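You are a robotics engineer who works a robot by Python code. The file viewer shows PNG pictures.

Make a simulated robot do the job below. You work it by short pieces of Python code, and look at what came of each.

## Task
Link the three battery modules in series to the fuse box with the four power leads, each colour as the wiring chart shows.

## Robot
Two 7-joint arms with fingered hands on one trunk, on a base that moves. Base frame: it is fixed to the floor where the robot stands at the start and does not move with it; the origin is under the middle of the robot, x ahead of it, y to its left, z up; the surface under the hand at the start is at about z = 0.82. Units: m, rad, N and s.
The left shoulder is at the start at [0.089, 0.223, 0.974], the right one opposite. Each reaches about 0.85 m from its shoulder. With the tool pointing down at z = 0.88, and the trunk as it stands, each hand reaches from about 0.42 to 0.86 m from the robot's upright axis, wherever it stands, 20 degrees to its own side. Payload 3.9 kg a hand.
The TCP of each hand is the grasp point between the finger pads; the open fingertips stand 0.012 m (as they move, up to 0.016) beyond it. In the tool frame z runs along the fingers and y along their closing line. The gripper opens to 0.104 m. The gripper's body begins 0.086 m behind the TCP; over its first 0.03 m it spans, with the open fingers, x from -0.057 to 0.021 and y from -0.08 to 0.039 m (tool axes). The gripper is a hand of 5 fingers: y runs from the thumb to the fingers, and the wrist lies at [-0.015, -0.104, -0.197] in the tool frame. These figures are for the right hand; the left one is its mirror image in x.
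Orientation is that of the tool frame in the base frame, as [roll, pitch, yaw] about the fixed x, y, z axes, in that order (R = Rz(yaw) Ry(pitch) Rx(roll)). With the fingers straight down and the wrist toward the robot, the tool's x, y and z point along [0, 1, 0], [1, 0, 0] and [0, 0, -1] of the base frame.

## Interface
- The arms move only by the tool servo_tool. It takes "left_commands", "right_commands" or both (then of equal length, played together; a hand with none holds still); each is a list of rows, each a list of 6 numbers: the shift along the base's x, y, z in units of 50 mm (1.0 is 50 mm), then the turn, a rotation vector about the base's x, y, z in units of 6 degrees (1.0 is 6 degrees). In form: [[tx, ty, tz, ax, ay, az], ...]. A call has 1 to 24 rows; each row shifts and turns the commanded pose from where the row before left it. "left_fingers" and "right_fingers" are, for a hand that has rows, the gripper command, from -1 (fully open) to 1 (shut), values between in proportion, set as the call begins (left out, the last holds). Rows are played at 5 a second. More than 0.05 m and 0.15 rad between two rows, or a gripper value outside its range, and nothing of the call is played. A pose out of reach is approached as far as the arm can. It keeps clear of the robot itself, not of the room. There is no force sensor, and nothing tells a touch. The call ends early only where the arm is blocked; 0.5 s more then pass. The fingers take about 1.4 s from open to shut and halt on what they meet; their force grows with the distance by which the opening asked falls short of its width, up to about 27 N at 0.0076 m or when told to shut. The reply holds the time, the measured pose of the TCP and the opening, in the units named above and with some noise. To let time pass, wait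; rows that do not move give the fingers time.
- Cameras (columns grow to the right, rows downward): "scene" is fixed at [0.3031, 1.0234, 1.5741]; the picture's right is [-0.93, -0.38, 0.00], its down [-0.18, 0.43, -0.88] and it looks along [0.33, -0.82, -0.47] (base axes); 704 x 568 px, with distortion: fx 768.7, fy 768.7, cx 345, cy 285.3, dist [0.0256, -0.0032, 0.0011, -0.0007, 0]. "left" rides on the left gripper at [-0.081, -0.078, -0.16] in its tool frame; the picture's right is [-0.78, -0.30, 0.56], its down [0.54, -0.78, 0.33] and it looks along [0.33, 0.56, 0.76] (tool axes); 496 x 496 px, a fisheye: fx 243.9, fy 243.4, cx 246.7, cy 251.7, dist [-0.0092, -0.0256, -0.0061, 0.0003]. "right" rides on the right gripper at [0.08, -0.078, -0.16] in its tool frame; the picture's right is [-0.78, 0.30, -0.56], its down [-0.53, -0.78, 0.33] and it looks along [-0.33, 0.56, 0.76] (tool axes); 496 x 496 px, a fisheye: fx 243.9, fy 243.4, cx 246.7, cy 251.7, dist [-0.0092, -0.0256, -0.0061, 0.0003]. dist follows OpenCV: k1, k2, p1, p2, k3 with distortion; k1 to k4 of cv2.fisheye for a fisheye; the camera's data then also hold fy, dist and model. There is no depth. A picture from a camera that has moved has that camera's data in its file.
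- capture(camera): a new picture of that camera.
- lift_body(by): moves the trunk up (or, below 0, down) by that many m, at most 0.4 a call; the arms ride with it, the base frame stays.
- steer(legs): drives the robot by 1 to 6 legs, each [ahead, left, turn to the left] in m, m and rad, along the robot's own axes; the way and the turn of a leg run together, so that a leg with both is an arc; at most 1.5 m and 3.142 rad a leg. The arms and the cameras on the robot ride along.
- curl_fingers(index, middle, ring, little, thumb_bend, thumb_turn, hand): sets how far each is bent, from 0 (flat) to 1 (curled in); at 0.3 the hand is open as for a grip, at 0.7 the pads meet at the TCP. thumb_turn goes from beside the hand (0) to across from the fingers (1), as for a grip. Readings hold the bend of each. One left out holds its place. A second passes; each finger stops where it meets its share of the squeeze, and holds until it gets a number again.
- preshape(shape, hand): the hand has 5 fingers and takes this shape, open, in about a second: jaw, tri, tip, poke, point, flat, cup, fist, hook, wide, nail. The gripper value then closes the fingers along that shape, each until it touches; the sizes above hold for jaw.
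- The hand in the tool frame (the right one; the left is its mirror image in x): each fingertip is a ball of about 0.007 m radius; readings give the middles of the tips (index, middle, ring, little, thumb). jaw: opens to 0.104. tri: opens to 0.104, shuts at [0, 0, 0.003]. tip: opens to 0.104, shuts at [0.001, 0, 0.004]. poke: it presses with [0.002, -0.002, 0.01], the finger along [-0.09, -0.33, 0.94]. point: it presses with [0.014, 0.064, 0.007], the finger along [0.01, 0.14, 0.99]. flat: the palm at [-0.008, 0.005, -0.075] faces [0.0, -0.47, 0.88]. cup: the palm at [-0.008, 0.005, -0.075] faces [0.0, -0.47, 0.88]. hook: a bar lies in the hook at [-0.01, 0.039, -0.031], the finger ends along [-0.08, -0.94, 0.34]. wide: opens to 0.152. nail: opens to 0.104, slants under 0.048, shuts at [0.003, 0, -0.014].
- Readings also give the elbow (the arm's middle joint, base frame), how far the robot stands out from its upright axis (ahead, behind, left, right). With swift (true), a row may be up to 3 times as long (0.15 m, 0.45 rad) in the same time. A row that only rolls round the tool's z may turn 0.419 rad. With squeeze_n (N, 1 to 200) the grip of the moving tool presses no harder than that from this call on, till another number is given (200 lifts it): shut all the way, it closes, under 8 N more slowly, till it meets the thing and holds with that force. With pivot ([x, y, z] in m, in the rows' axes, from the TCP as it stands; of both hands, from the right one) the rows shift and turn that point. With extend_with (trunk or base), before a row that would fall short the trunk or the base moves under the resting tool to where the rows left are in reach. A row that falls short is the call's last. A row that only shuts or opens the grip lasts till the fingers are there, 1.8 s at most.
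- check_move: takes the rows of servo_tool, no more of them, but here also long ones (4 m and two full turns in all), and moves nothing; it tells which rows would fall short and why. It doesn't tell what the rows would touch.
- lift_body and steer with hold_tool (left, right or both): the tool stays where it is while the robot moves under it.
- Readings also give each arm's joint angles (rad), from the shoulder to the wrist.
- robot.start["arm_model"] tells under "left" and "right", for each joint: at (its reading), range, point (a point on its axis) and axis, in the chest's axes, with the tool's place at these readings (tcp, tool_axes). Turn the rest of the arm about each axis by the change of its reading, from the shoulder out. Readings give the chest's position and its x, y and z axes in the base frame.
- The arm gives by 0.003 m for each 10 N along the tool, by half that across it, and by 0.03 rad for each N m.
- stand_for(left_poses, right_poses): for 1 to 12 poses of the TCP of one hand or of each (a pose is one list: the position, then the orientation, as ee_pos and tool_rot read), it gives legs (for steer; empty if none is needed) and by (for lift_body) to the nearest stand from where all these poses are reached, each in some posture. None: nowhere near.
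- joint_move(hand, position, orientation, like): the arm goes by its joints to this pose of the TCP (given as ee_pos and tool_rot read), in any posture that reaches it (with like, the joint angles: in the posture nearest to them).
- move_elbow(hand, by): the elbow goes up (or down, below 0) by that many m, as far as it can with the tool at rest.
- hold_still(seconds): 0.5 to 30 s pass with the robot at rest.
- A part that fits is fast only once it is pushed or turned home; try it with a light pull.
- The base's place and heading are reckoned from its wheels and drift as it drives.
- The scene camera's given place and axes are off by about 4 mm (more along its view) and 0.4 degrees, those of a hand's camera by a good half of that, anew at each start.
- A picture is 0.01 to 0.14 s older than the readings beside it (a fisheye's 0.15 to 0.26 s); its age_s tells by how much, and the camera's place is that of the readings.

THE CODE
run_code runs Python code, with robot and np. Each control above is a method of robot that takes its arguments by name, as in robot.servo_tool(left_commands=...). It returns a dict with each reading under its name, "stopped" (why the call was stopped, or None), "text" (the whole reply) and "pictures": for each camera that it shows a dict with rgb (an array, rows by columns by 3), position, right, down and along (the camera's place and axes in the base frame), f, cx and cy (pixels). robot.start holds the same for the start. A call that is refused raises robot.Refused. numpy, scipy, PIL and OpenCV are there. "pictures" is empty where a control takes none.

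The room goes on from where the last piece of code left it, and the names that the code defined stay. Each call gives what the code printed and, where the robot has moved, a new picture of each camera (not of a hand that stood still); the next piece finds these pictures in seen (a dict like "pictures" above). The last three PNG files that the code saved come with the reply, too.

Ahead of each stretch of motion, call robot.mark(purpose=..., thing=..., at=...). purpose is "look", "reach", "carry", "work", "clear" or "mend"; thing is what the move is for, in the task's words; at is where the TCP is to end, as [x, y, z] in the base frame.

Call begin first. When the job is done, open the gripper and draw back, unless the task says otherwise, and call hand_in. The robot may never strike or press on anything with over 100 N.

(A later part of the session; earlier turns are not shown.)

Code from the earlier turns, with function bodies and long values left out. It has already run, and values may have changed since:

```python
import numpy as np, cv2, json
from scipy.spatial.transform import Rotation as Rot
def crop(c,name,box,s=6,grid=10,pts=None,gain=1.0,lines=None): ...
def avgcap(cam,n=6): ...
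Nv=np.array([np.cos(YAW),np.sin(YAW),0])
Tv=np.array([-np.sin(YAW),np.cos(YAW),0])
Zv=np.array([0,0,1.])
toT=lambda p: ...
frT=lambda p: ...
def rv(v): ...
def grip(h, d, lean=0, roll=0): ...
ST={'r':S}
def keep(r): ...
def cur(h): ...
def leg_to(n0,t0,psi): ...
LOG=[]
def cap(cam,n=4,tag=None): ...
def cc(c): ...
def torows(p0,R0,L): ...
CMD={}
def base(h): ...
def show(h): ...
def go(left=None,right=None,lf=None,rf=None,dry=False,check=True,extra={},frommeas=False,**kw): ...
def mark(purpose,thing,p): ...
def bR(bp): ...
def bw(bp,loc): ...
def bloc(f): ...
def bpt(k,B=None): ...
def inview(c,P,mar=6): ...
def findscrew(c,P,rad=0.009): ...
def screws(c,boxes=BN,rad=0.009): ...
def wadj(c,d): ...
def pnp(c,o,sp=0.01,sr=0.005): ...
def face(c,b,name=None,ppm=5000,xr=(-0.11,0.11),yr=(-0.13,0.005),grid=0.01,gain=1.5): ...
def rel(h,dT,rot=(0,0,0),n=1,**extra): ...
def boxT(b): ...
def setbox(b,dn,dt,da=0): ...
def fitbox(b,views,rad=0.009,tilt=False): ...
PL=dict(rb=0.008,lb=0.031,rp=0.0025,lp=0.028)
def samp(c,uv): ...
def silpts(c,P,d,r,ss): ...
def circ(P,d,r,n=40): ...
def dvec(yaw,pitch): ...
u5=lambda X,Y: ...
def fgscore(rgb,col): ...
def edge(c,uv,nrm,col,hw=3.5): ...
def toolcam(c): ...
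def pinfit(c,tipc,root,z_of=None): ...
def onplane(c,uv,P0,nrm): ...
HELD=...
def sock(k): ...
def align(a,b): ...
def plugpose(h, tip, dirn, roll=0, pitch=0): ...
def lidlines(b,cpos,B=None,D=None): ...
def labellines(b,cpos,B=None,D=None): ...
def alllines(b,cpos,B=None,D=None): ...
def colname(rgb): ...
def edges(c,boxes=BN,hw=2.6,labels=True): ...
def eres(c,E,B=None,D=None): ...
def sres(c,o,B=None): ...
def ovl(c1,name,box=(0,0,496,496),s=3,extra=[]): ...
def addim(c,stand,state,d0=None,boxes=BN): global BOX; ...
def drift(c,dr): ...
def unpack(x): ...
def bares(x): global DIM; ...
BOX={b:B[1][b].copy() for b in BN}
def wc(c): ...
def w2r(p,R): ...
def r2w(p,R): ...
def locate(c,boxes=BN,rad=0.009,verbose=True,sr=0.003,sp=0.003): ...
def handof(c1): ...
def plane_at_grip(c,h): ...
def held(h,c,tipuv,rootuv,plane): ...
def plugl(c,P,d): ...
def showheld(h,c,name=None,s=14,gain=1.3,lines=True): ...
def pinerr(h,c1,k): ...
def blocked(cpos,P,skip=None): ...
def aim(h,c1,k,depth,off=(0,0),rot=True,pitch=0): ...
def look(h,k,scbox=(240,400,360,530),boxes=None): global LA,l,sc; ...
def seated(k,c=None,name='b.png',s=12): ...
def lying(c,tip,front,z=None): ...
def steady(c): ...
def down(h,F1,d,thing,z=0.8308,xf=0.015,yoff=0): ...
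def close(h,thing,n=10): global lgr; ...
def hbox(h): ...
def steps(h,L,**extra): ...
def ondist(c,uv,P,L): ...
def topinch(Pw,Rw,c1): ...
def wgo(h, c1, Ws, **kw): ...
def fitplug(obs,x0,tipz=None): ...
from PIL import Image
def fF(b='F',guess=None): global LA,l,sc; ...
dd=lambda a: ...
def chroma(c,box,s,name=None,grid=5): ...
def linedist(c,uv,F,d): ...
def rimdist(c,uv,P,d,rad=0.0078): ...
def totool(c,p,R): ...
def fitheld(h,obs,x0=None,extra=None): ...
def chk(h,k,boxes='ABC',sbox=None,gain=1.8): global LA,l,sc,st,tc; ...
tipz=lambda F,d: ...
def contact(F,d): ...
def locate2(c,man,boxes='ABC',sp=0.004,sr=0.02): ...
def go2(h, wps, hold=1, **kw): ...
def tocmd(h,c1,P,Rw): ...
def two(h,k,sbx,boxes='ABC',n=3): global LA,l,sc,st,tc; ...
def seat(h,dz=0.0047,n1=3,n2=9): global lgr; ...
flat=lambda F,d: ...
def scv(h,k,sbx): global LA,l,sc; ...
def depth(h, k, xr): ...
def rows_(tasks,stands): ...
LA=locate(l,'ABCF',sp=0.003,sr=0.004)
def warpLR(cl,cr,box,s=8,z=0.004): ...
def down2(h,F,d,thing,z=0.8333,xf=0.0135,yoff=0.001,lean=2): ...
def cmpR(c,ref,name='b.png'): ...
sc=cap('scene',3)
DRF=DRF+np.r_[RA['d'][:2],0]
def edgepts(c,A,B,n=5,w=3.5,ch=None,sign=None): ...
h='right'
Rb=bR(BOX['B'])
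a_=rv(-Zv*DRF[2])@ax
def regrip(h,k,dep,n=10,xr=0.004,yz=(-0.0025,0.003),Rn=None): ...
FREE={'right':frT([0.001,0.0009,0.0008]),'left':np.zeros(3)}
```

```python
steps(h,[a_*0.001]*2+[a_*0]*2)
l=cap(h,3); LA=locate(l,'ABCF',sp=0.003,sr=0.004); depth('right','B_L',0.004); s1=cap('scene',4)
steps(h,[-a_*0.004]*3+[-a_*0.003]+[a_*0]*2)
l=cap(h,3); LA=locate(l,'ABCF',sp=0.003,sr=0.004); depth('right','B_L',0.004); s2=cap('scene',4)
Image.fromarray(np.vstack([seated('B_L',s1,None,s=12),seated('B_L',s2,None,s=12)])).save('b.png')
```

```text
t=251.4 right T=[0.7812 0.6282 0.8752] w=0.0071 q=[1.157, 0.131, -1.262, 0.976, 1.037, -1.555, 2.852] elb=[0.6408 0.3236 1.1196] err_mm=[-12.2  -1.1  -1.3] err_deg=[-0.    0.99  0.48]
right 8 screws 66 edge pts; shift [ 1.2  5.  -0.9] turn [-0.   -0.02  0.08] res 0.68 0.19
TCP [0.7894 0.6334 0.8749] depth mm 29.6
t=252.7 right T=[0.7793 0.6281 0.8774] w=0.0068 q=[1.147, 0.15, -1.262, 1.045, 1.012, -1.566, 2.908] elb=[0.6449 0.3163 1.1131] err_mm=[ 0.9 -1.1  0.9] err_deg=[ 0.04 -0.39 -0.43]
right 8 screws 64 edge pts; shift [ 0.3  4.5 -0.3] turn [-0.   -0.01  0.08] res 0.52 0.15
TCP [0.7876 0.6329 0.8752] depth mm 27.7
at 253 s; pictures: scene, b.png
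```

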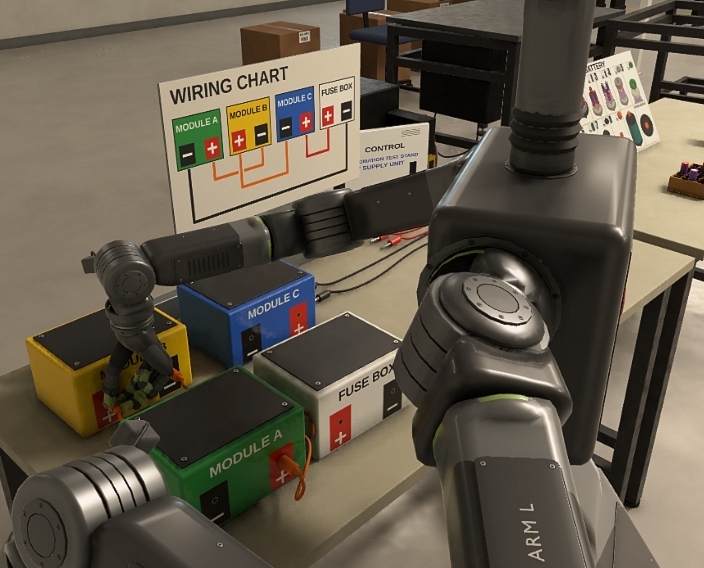

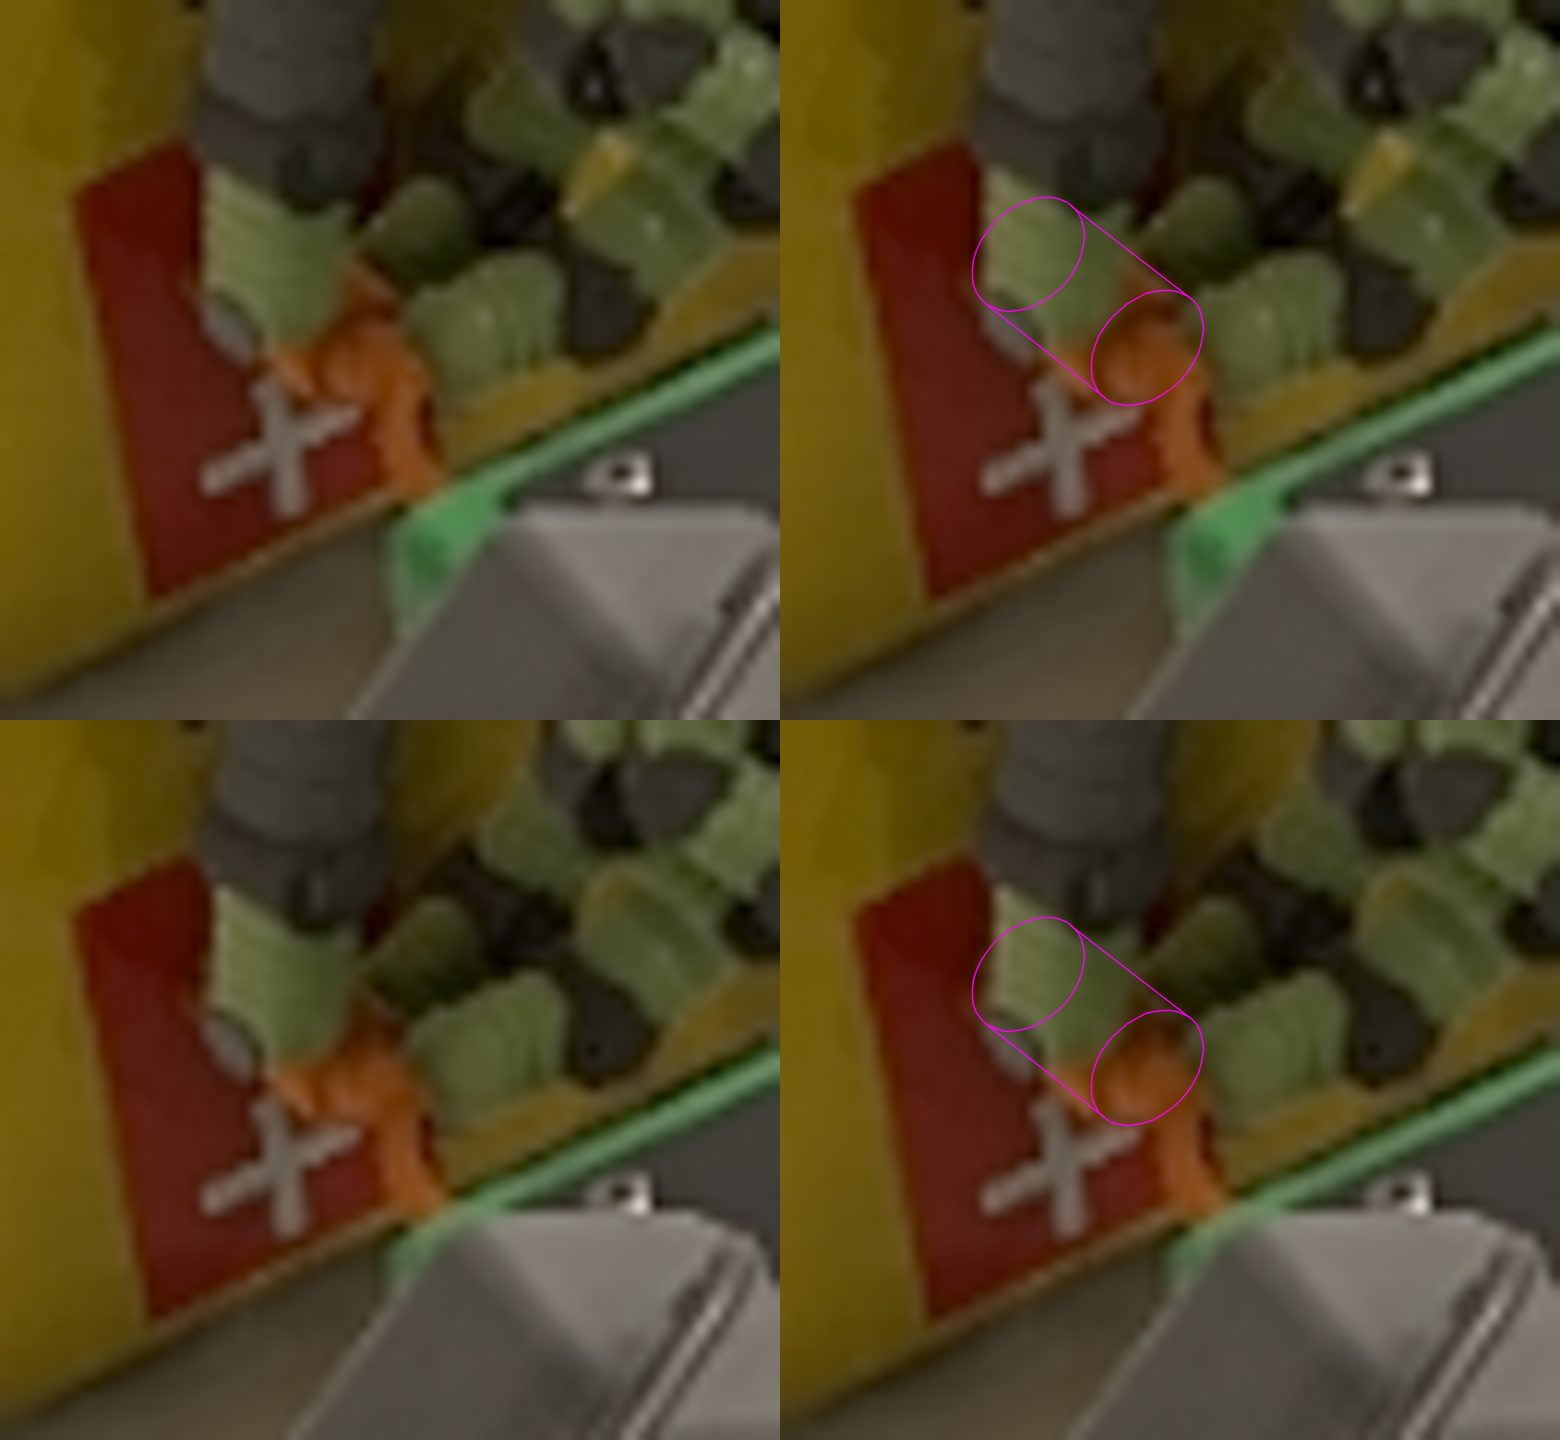

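```python
steps(h,[-a_*0.002]+[a_*0])
p0,R0=CMD[h]
pk=frT([0.785,0.338,1.04]); Rk=grip('right',dd(115),2,0)
mark('clear','orange lead plug in B+',pk)
keep(robot.servo_tool(right_commands=[[0]*6]*2,right_fingers=0.35))
Rm=Rot.from_matrix([R0,grip('right',dd(20),2,15)]).mean([0.4,0.6]).as_matrix()
wp=[(p0-a_*0.012+Zv*0.012,R0),(p0-a_*0.02+Zv*0.10-Tv*0.01,R0),(frT([0.75,0.55,1.03]),grip('right',dd(30),2,15)),(pk,Rk)]
go(right=wp,dry=True)
```

```text
t=253.4 right T=[0.7792 0.627  0.8768] w=0.0068 q=[1.145, 0.15, -1.262, 1.052, 1.011, -1.569, 2.913] elb=[0.6443 0.3153 1.1121] err_mm=[ 2.8 -2.2  0.3] err_deg=[ 0.09 -0.45 -0.48]
25 rows; every row is in reach
right fingertips at the last pose, as now bent (base frame): [[0.878, 0.02, 1.036], [0.878, 0.002, 1.035], [0.848, -0.018, 1.094], [0.848, -0.029, 1.1], [0.829, 0.009, 1.036]]
at 255 s; pictures: scene, right
```

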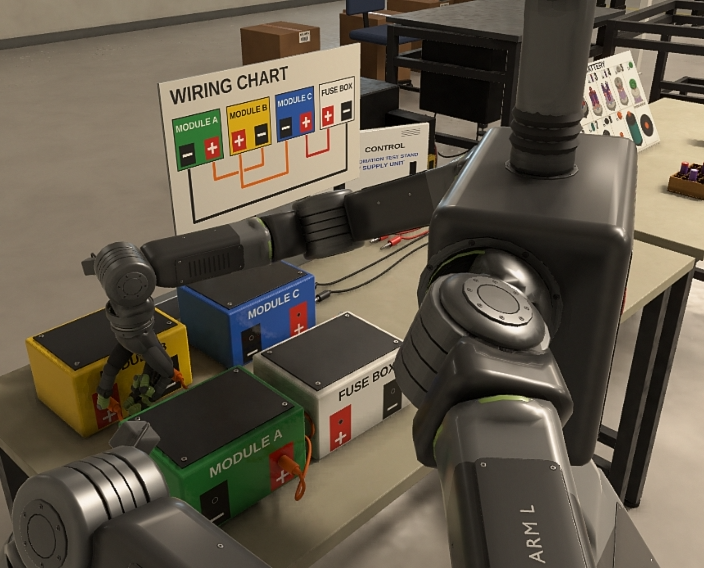

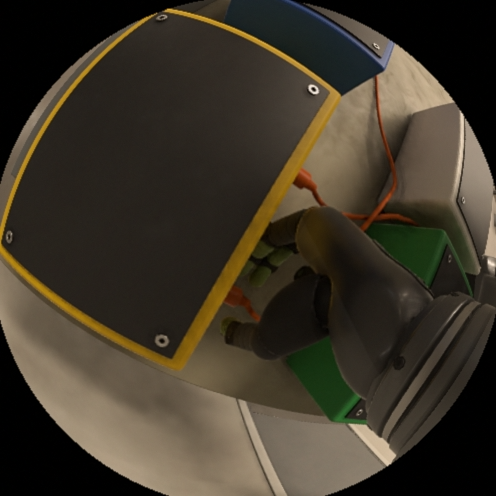

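```python
go(right=wp); rr=cap('right',3); sc=cap('scene',4); LA=locate(rr,'ABCF',rad=0.012,sp=0.006,sr=0.006)
Image.fromarray(np.hstack([crop(rr,None,(0,0,496,496),2.5,50,gain=1.4)])).save('a.png'); seated('B_L',sc,s=14);
```

```text
t=261.6 right T=[0.7845 0.3368 1.0401] w=0.0342 q=[1.73, 1.257, -1.766, 2.107, 1.077, -1.079, 1.005] elb=[ 0.5947 -0.0109  1.2569] err_mm=[-0.5 -1.2  0.1] err_deg=[0.12 0.16 0.02]
right 10 screws 100 edge pts; shift [ 2.  -0.1 -2.5] turn [ 0.02 -0.17  0.05] res 0.43 0.16
at 262 s; pictures: scene, right, a.png, b.png
```

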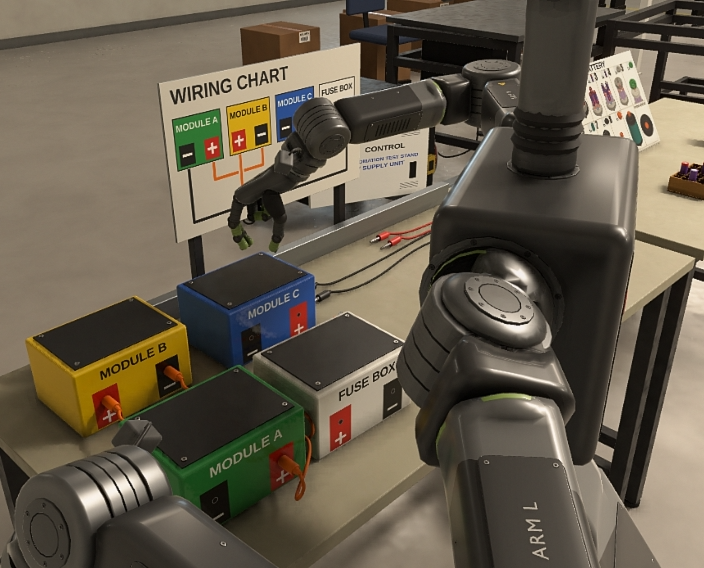

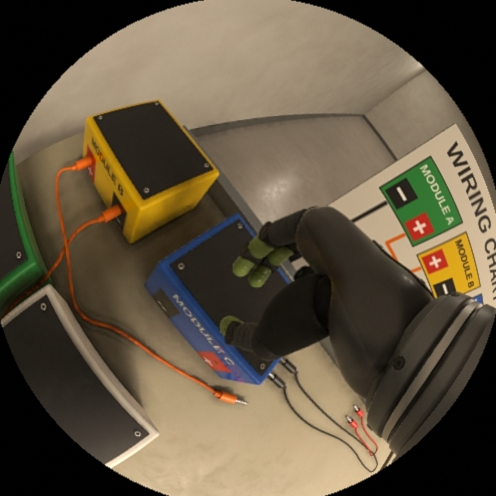

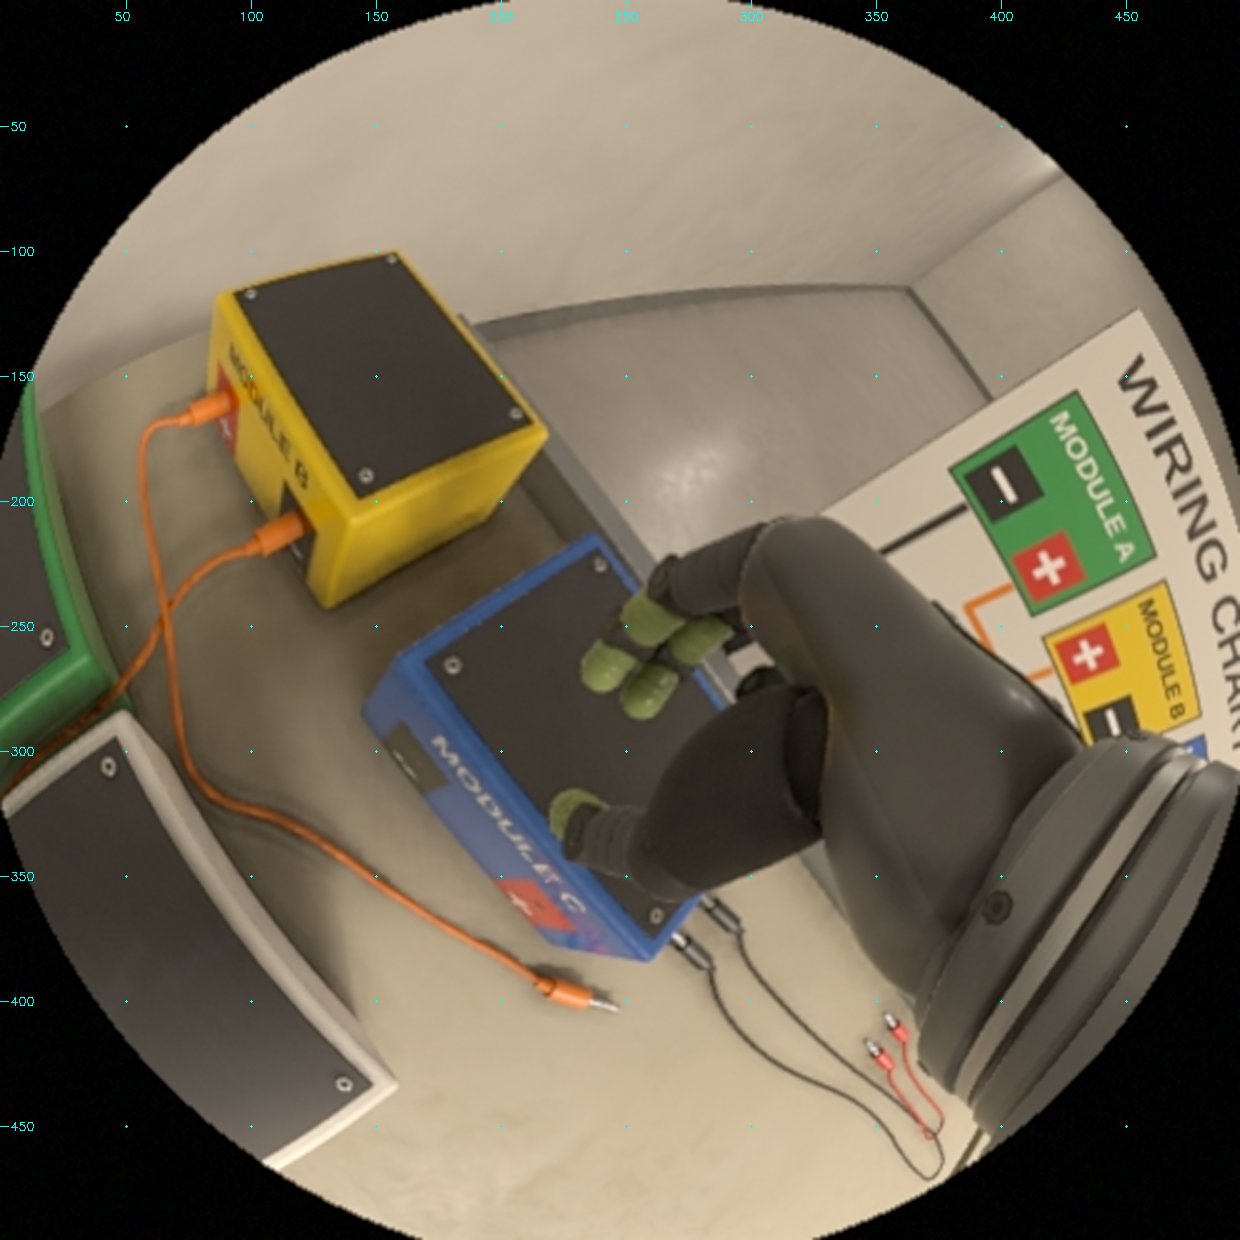

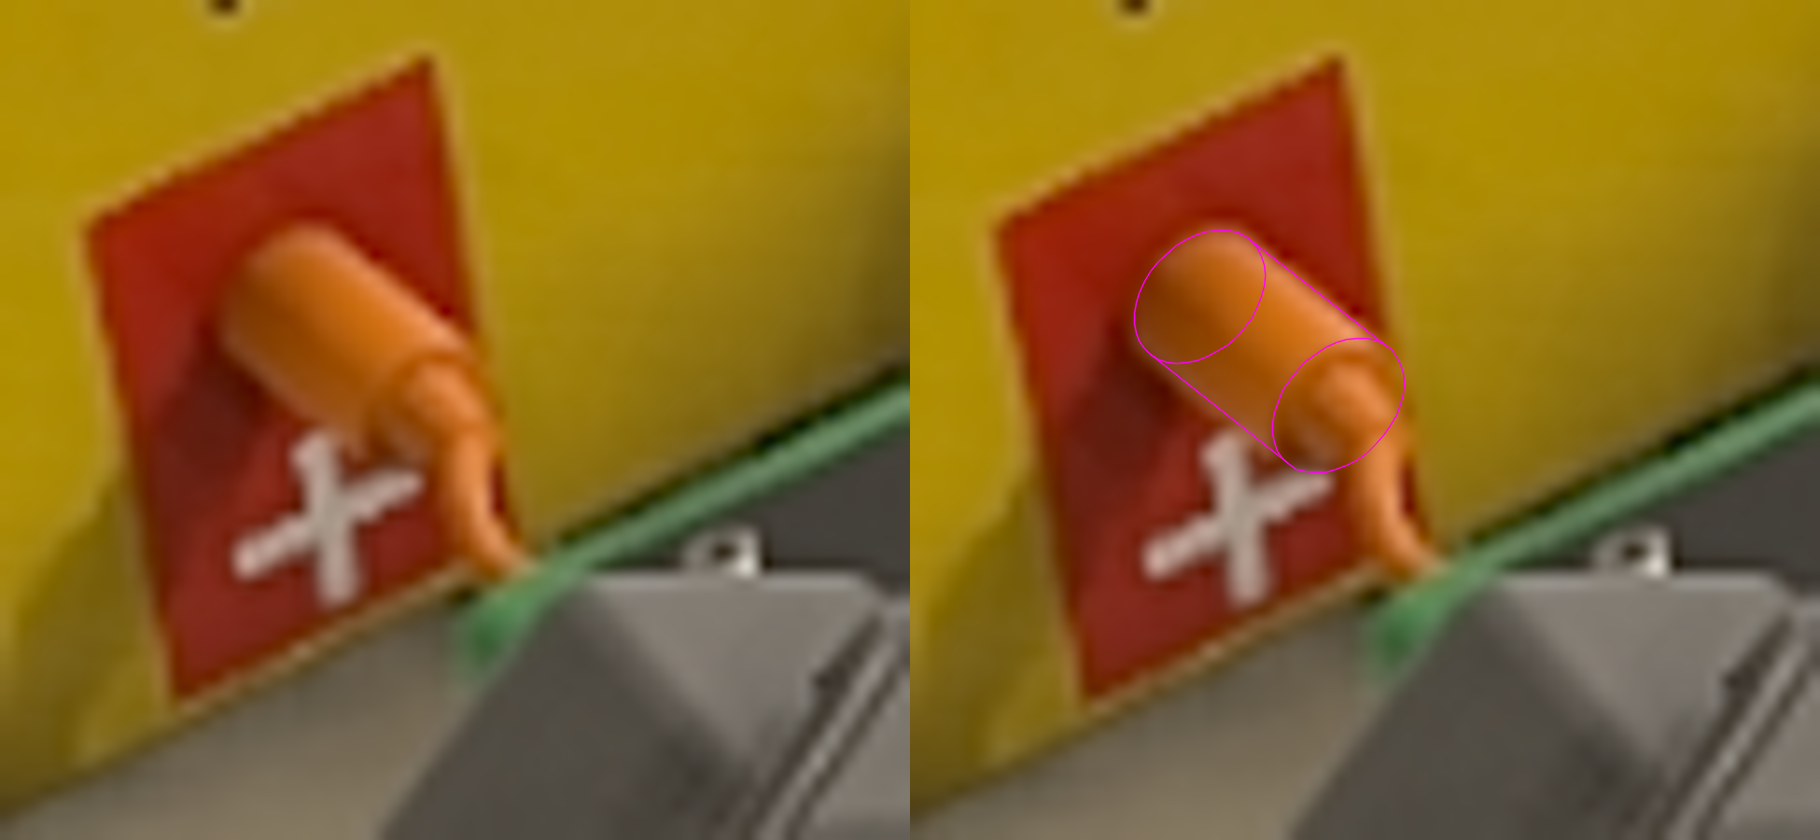

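```python
crop(rr,'a.png',(205,380,260,415),18,5,gain=1.3)
Fo,do=lying(LA,(247,403.2),(235.2,399.8)); print(np.degrees(np.arctan2(toT(do)[1],toT(do)[0])))
print(ST['r']['robot x, y, heading'],DRF)
```

```text
lying: front [0.783  0.1718 0.8294] dir [ 0.4181 -0.9084  0.    ] len 0.0249
-65.2853263371676
[0.3916, 0.2841, 0.039] [ 0.006   0.0048 -0.0056]
at 262 s; pictures: a.png
```

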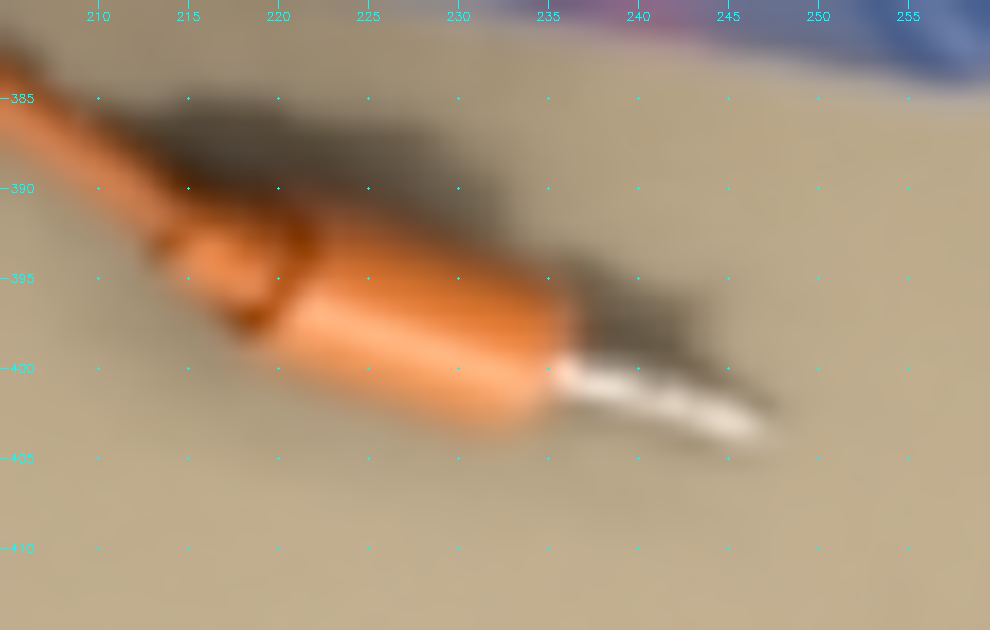

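```python
tasks=[('sweep0','right',[0.779,0.178,0.836],grip('right',dd(92),2,-2)),('sweep1','right',[0.72,0.172,0.836],grip('right',dd(100),2,-2)),
('pickL','left',[0.725,0.18,0.833],grip('left',dd(-75),2,2)),('C-','left',[0.74,0.371,0.875],grip('left',dd(0),2,0)),('C-in','left',[0.775,0.371,0.875],grip('left',dd(0),2,0)),
('red','right',[0.937,-0.168,0.833],grip('right',dd(90),2,-2)),('C+25','right',[0.745,0.261,0.875],grip('right',dd(0),2,25)),('C+35','right',[0.745,0.261,0.875],grip('right',dd(0),2,35)),('C+L','left',[0.745,0.261,0.875],grip('left',dd(0),2,0))]
rows_(tasks,[(0.25,0.42,25),(0.29,0.17,0),(0.29,0.12,0),(0.29,0.22,0),(0.29,0.17,-10),(0.29,0.22,-10),(0.29,0.17,10),(0.29,0.12,10),(0.26,0.17,0)])
```

```text
['sweep0', 'sweep1', 'pickL', 'C-', 'C-in', 'red', 'C+25', 'C+35', 'C+L']
(0.25, 0.42, 25) [ 0.57  0.42 -1.   -1.   -1.   -1.    0.3   0.42 -1.  ]
(0.29, 0.17, 0) [0.7  0.71 0.57 0.21 0.29 0.86 0.24 0.29 0.14]
(0.29, 0.12, 0) [0.56 0.66 0.6  0.25 0.33 0.93 0.14 0.26 0.16]
(0.29, 0.22, 0) [0.84 0.63 0.51 0.15 0.25 0.73 0.22 0.28 0.14]
(0.29, 0.17, -10) [0.51 0.64 0.53 0.13 0.2  0.45 0.09 0.22 0.05]
(0.29, 0.22, -10) [ 0.65  0.76  0.52  0.06  0.15 -1.    0.25  0.36  0.03]
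(0.29, 0.17, 10) [0.76 0.59 0.53 0.3  0.39 1.1  0.15 0.21 0.26]
(0.29, 0.12, 10) [0.73 0.69 0.64 0.34 0.43 1.17 0.16 0.22 0.27]
(0.26, 0.17, 0) [0.67 0.79 0.63 0.27 0.37 0.58 0.26 0.36 0.23]
at 262 s; pictures: none, as the robot has not moved
```

```python
CMD['right']=(pk,Rk)
Ws=[(frT([0.779,0.19,1.0]),grip('right',dd(98),2,-2)),(frT([0.779,0.172,0.94]),grip('right',dd(92),2,-2)),(frT([0.779,0.174,0.865]),grip('right',dd(92),2,-2))]
wp=[tocmd('right',LA,P,R) for P,R in Ws]
mark('reach','loose orange plug beside module C',wp[-1][0]); go2('right',wp,hold=2)
rr=cap('right',3); LA=locate2(rr,None) if False else locate(rr,'ABCF',rad=0.012,sp=0.004,sr=0.004); print(toT(handof(LA)[0])); crop(rr,'a.png',(130,170,380,420),4,10,gain=1.4);
```

```text
t=264.4 right T=[0.7726 0.1714 0.8651] w=0.0342 q=[1.363, 1.517, -2.019, 2.042, 0.377, -0.775, 1.6] elb=[ 0.5271 -0.0664  1.227 ] err_mm=[-0.4 -0.  -1.3] err_deg=[ 0.39  0.04 -0.17]
right 1 screws 46 edge pts; shift [ 2.6  1.3 -3. ] turn [-0.1  -0.11 -0.08] res 0.42 0.07
[0.7788 0.175  0.8636]
at 264 s; pictures: scene, right, a.png
```

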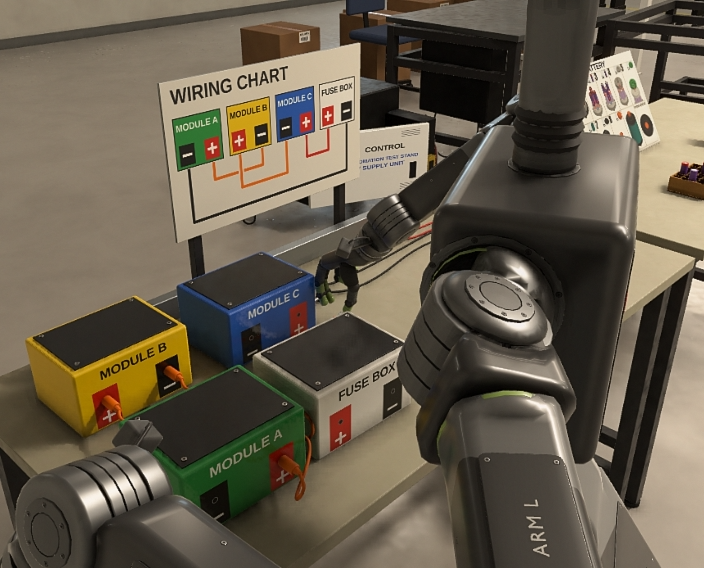

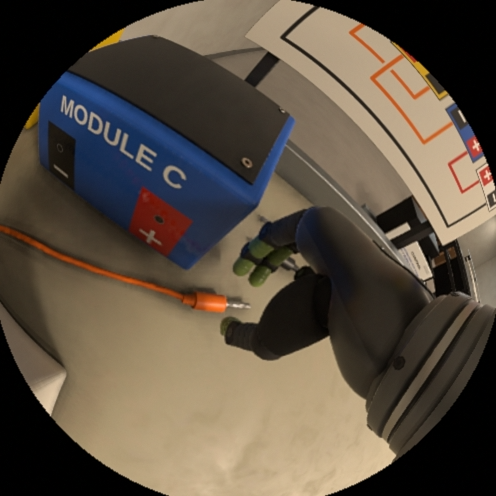

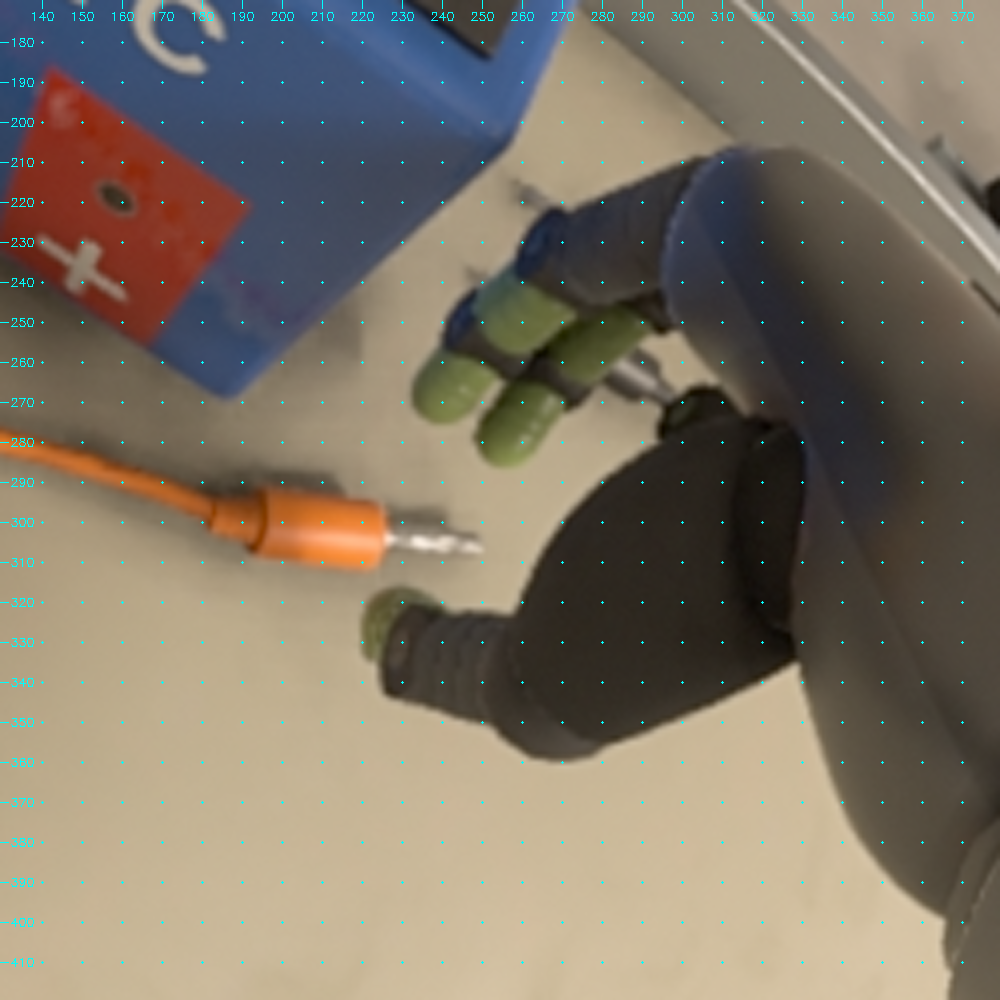

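```python
Fo,do=lying(LA,(250.5,306.5),(225,304))
zc=0.8365-0.0015
Ws=[(frT([0.782,0.178,zc+0.012]),grip('right',dd(94),2,-2)),(frT([0.782,0.179,zc]),grip('right',dd(95),2,-2))]
wp=[tocmd('right',LA,P,R) for P,R in Ws]; go2('right',wp,hold=0,v=0.012,blend=0.005)
e=tocmd('right',LA,frT([0.718,0.172,zc]),grip('right',dd(112),2,-2)); mark('work','draw the orange plug clear of module C',e[0]); go2('right',[e],hold=2,v=0.009)
rr=cap('right',3); crop(rr,'a.png',(130,170,380,420),4,10,gain=1.4);
```

```text
lying: front [0.7825 0.1725 0.8294] dir [ 0.4052 -0.9142  0.    ] len 0.028
t=265.8 right T=[0.7752 0.1761 0.8383] w=0.0342 q=[1.302, 1.457, -2.037, 1.965, 0.288, -0.695, 1.655] elb=[ 0.5389 -0.0535  1.2239] err_mm=[-0.9  0.7  0.5] err_deg=[0.16 0.19 0.25]
STOPPED stopped in row 12 (right hand): the arm was blocked; the commanded pose is now the measured one
t=269.1 right T=[0.7272 0.1748 0.8332] w=0.0449 q=[1.22, 1.576, -2.037, 2.025, 0.106, -0.428, 1.484] elb=[ 0.5087 -0.0776  1.2284] err_mm=[11.8  2.7 24. ] err_deg=[ 0.41 -1.61 -0.34]
at 270 s; pictures: scene, right, a.png
```

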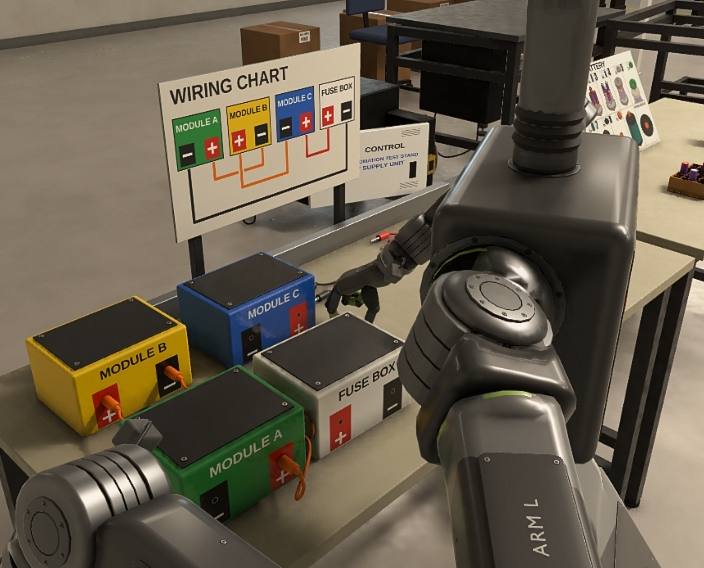

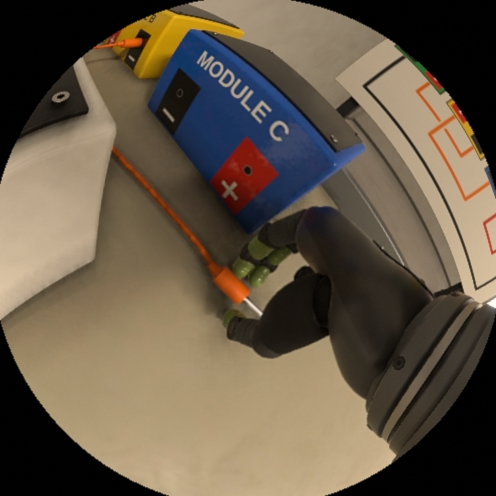

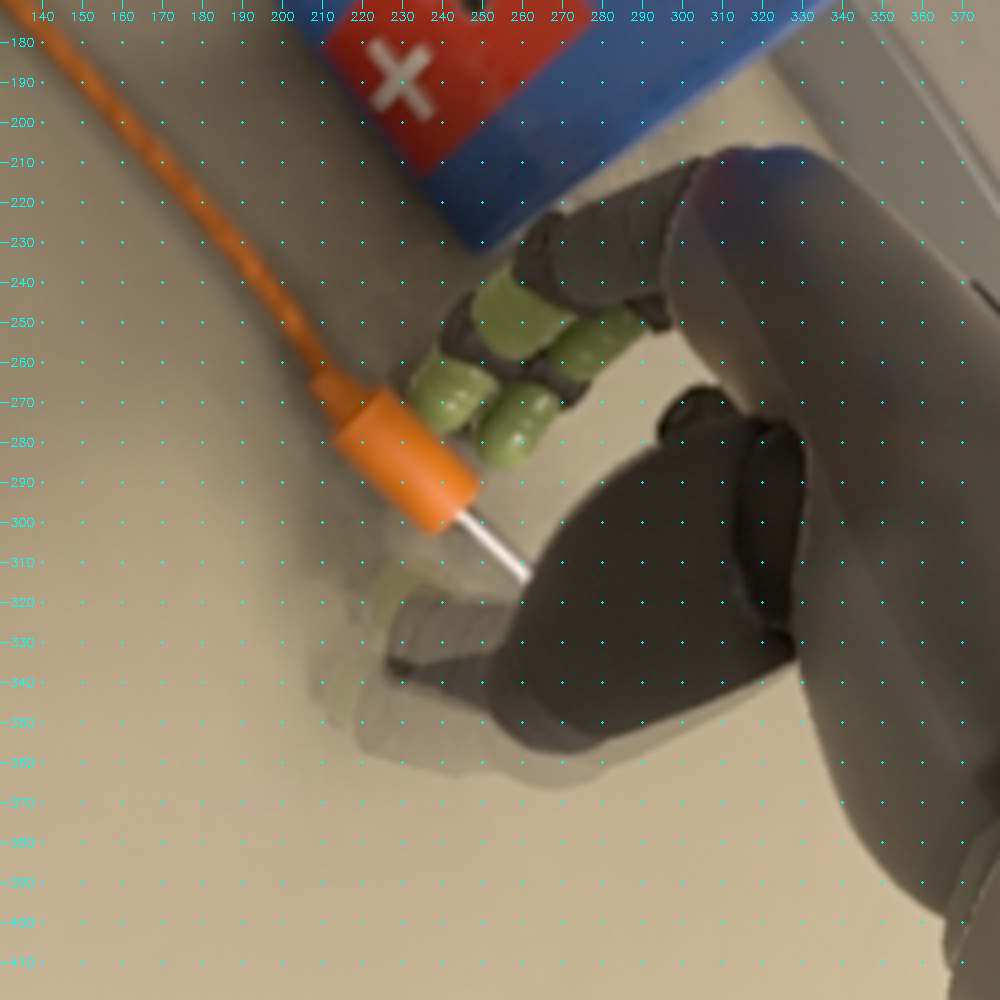

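```python
def cap(cam,n=4,tag=None):
    c=avgcap(cam,n); c['cam']=cam; c['st']=ST['r']; c['tag']=tag; c['cmd']=CMD.get(cam); LOG.append(c); return c
def tocmd(h,c1,P,Rw):
    p,R=handof(c1); pc,Rc=c1['cmd']; return pc+rv(-Zv*DRF[2])@(P-p),Rw@R.T@Rc
def aim(h,c1,k,depth,off=(0,0),rot=True,pitch=0):
    p,R=handof(c1); H=HELD[h]; s,ax=sock(k); Rb=bR(BOX[k[0]]); tl=H['F']+H['d']*PL['lp']
    want=ax*np.cos(np.radians(pitch))-Zv*np.sin(np.radians(pitch))
    Q=align(R@H['d'],want) if rot else np.eye(3); R2=Q@R; p2=s+Rb@np.array([depth,off[0],off[1]])-R2@tl
    pc,Rc=c1['cmd']; return pc+rv(-Zv*DRF[2])@(p2-p),Q@Rc
print(ST['r']['text'][:1500]); r_=robot.capture(camera='right'); print(r_['text'][:1500])
```

```text
t: 269.1
left_ee_pos: [0.6679, 0.7601, 1.0311]
left_tool_rot: [-3.137, -0.003, 1.798]
left_gripper_width: 0.0347
left_shape: tri
left_bend: [0.57, 0.57, 0.95, 0.96, 0.56, 1.0]
left_fingertips: [[-0.0083, 0.0239, 0.0041], [0.0088, 0.0241, 0.0032], [0.0251, -0.007, -0.055], [0.0363, -0.0096, -0.0619], [-0.0005, -0.025, 0.0027]]
left_joint angles: [1.915, 1.993, -1.862, 2.281, 1.161, -1.117, 0.545]
left_elbow: [0.2723, 0.81, 1.2005]
right_ee_pos: [0.7385, -0.1181, 0.8332]
right_tool_rot: [3.08, -0.027, 1.622]
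right_gripper_width: 0.0449
right_shape: tri
right_bend: [0.58, 0.57, 0.95, 0.96, 0.48, 0.99]
right_fingertips: [[0.0081, 0.0229, 0.0041], [-0.0083, 0.0227, 0.0048], [-0.0247, -0.0069, -0.0564], [-0.038, -0.0077, -0.0622], [0.0011, -0.0368, 0.0028]]
right_joint angles: [1.22, 1.576, -2.037, 2.025, 0.106, -0.428, 1.484]
right_elbow: [0.4398, -0.2671, 1.2284]
right joints allow a turn about the tool's z of: [2.269, -0.175]
trunk travel left (down, up): [-0.358, 0.033]
robot x, y, heading: [0.3915, 0.2841, 0.039]
stands out: [0.388, 0.33, 0.595, 0.614]
chest position: [0.3599, 0.2833, 1.2434]
chest axes: [[0.9991, 0.0434, -0.0027], [-0.0434, 0.9991, -0.0005], [0.0027, 0.0006, 1.0]]
stopped in row 12 (right hand): the arm was blocked; the commanded pose is now the measured one
taken
at 270 s; pictures: none, as the robot has not moved
```

```python
CMD['right']=cur('right'); p0,R0=CMD['right']
e=(p0+frT([0.02,-0.02,0.11]),R0); mark('clear','loose orange plug',e[0])
go2('right',[(p0+frT([0.002,0,0.025]),R0),e],hold=2,v=0.02,blend=0.01)
print(ST['r']['right_fingertips'])
rr=cap('right',3); LA=locate(rr,'ABCF',rad=0.012,sp=0.004,sr=0.004); print(toT(handof(LA)[0])); crop(rr,'a.png',(110,200,310,400),5,10,gain=1.4);
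```

```text
t=271.7 right T=[0.7491 0.1555 0.9451] w=0.0332 q=[1.18, 1.794, -1.639, 2.138, 0.908, -0.503, 0.73] elb=[ 0.4552 -0.0989  1.2627] err_mm=[1.9 0.7 1.9] err_deg=[-0.01 -0.77 -0.02]
[[0.0081, 0.0229, 0.0041], [-0.0083, 0.0227, 0.0048], [-0.0247, -0.0069, -0.0564], [-0.038, -0.0077, -0.0622], [-0.0003, -0.0241, 0.0029]]
right 4 screws 80 edge pts; shift [ 2.7  1.1 -1.3] turn [-0.03 -0.05 -0.06] res 0.45 0.11
[0.7556 0.16   0.944 ]
at 272 s; pictures: scene, right, a.png
```

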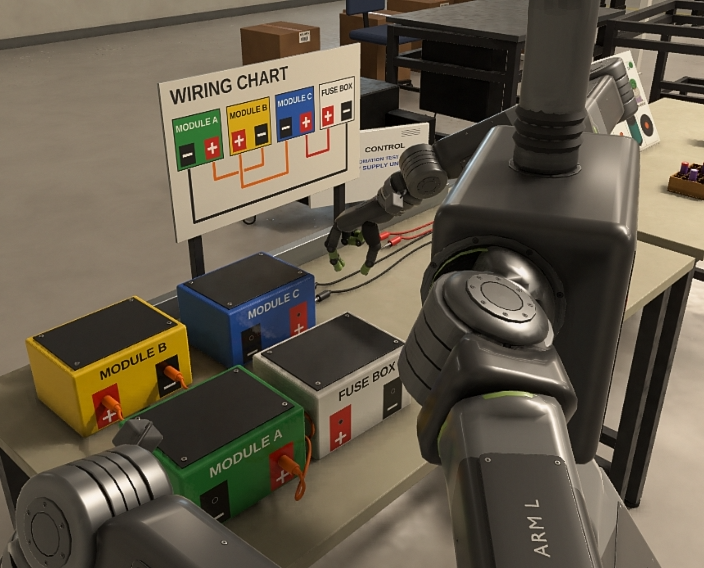

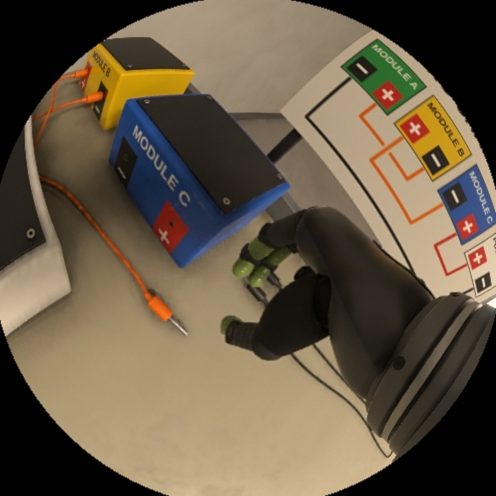

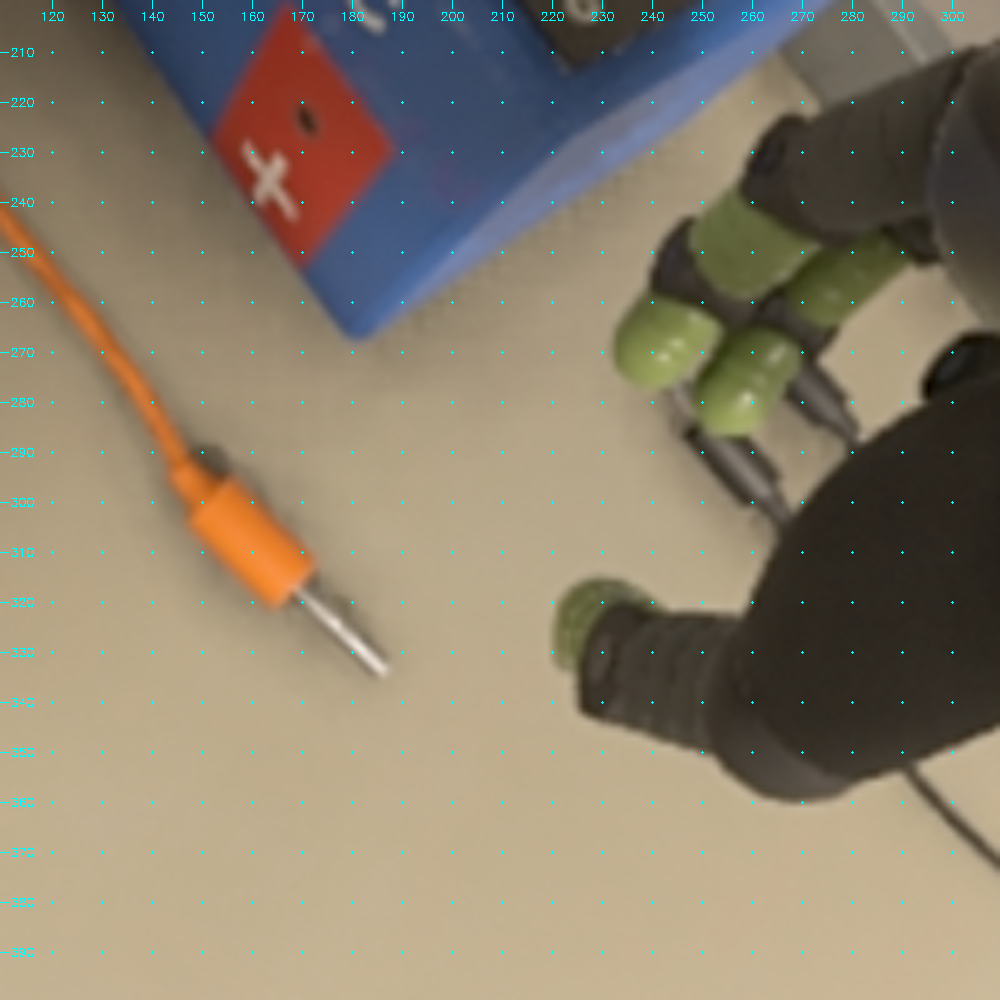

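```python
Fo,do=lying(LA,(187,334.3),(168.5,316.3)); print(np.degrees(np.arctan2(toT(do)[1],toT(do)[0])))
Rg=grip('left',do,2,2); pg=Fo-do*0.0135
print('C corner in tool',Rg.T@(frT([0.7926,0.216,0.83])-pg),'F corner',Rg.T@(frT([0.664,0.266,0.83])-pg))
leg=leg_to(0.28,0.17,8); print(leg)
tasks=[('pickL','left',toT(pg),Rg),('C-','left',[0.74,0.371,0.875],grip('left',dd(0),2,0)),('mid','left',[0.735,0.22,0.875],grip('left',dd(-10),2,0)),('mid2','left',[0.735,0.2,0.875],grip('left',dd(-40),2,0))]
rows_(tasks,[(0.28,0.17,8),(0.27,0.15,8)])
```

```text
lying: front [0.74   0.1794 0.8294] dir [ 0.1266 -0.992   0.    ] len 0.03
-82.72806530208771
C corner in tool [0.0167 0.0568 0.0008] F corner [ 0.0824 -0.0643 -0.0057]
[-0.0422452749777862, -0.24155835257019212, -0.2938180707911721]
['pickL', 'C-', 'mid', 'mid2']
(0.28, 0.17, 8) [0.62 0.31 0.27 0.37]
(0.27, 0.15, 8) [0.67 0.34 0.31 0.41]
at 272 s; pictures: none, as the robot has not moved
```

```python
mark('reach','loose orange plug for C-',pg)
r=keep(robot.steer(legs=[leg_to(0.275,0.16,8)])); CMD.clear(); print(r['robot x, y, heading'])
l=cap('left',3); rr=cap('right',3); LA=locate(l,'ABCF',rad=0.016,sp=0.01,sr=0.012); LR=locate(rr,'ABCF',rad=0.016,sp=0.01,sr=0.012); show('left'); show('right')
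```

```text
[0.3203, 0.0486, -0.234]
left 12 screws 150 edge pts; shift [ 3.7 -2.9 -1.6] turn [-0.31  0.12 -0.11] res 0.53 0.12
right 0 screws 0 edge pts; shift [0. 0. 0.] turn [0. 0. 0.] res 0 0
t=274.2 left T=[0.5008 0.6691 1.0304] w=0.0347 q=[1.915, 1.995, -1.862, 2.283, 1.159, -1.117, 0.545] elb=[0.1019 0.6742 1.2009]
t=274.2 right T=[ 0.6831 -0.2194  0.9451] w=0.0332 q=[1.18, 1.794, -1.641, 2.138, 0.906, -0.503, 0.731] elb=[ 0.3245 -0.3809  1.2632]
at 274 s; pictures: scene, right, left
```

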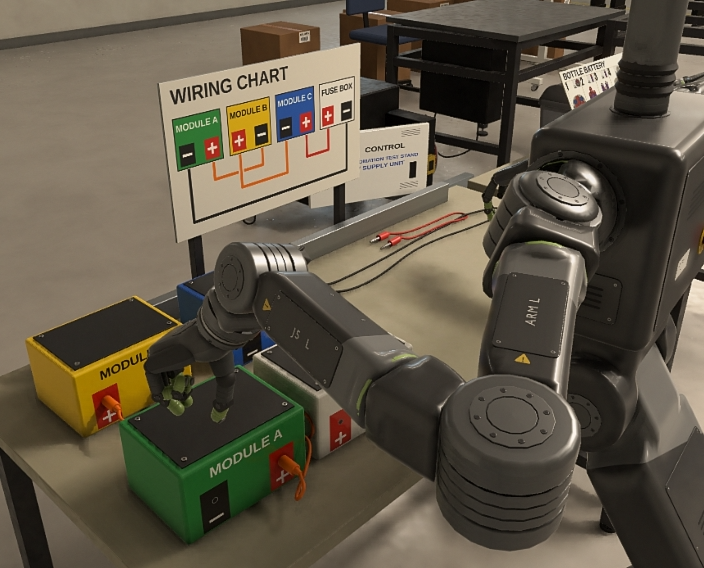

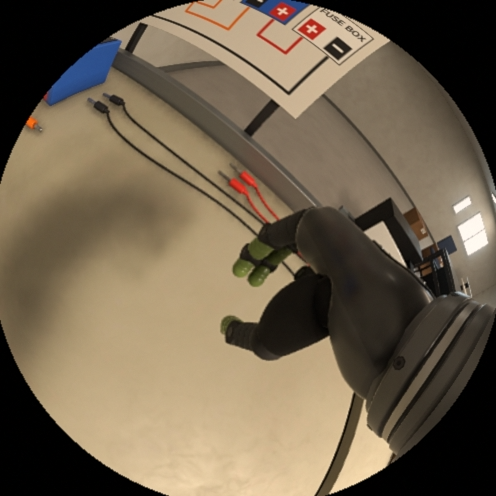

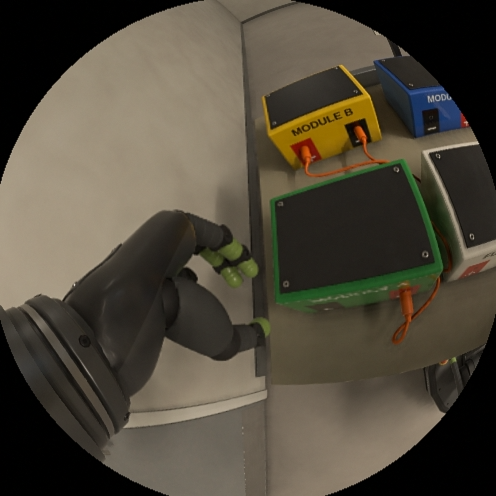

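```python
DRF=DRF+np.r_[LA['d'][:2],0]; h='left'; CMD['left']=cur('left'); CMD['right']=cur('right')
Rg=grip('left',dd(-86),2,2)
W=[(frT([0.66,0.33,1.03]),grip('left',dd(-84),2,0)),(frT([0.728,0.19,0.98]),Rg),(np.r_[pg[:2],0.874]-Nv*0.003,Rg)]
wp=[w2r(*w) for w in W]
c=go(left=wp,dry=True)
if 'every row is in reach' in c['text']:
    go2('left',wp,hold=3)
    l=cap('left',3); LA=locate(l,'ABCF',rad=0.012,sp=0.004,sr=0.004); print(toT(handof(LA)[0])); crop(l,'a.png',(230,250,350,340),10,5,gain=1.3)
```

```text
21 rows; every row is in reach
left fingertips at the last pose, as now bent (base frame): [[0.766, -0.118, 0.872], [0.771, -0.101, 0.871], [0.746, -0.073, 0.928], [0.747, -0.062, 0.935], [0.722, -0.094, 0.871]]
t=279.7 left T=[0.7279 0.1931 0.8739] w=0.0348 q=[1.445, 0.183, -1.993, 1.731, 0.62, -1.206, 1.84] elb=[0.5675 0.4805 1.1916] err_mm=[ 0.5  1.5 -0.1] err_deg=[0.16 0.09 0.08]
left 1 screws 19 edge pts; shift [ 0.1 -5.4  0.1] turn [ 0.    0.07 -0.1 ] res 0.34 0.08
[0.7355 0.1885 0.874 ]
at 280 s; pictures: scene, left, a.png
```

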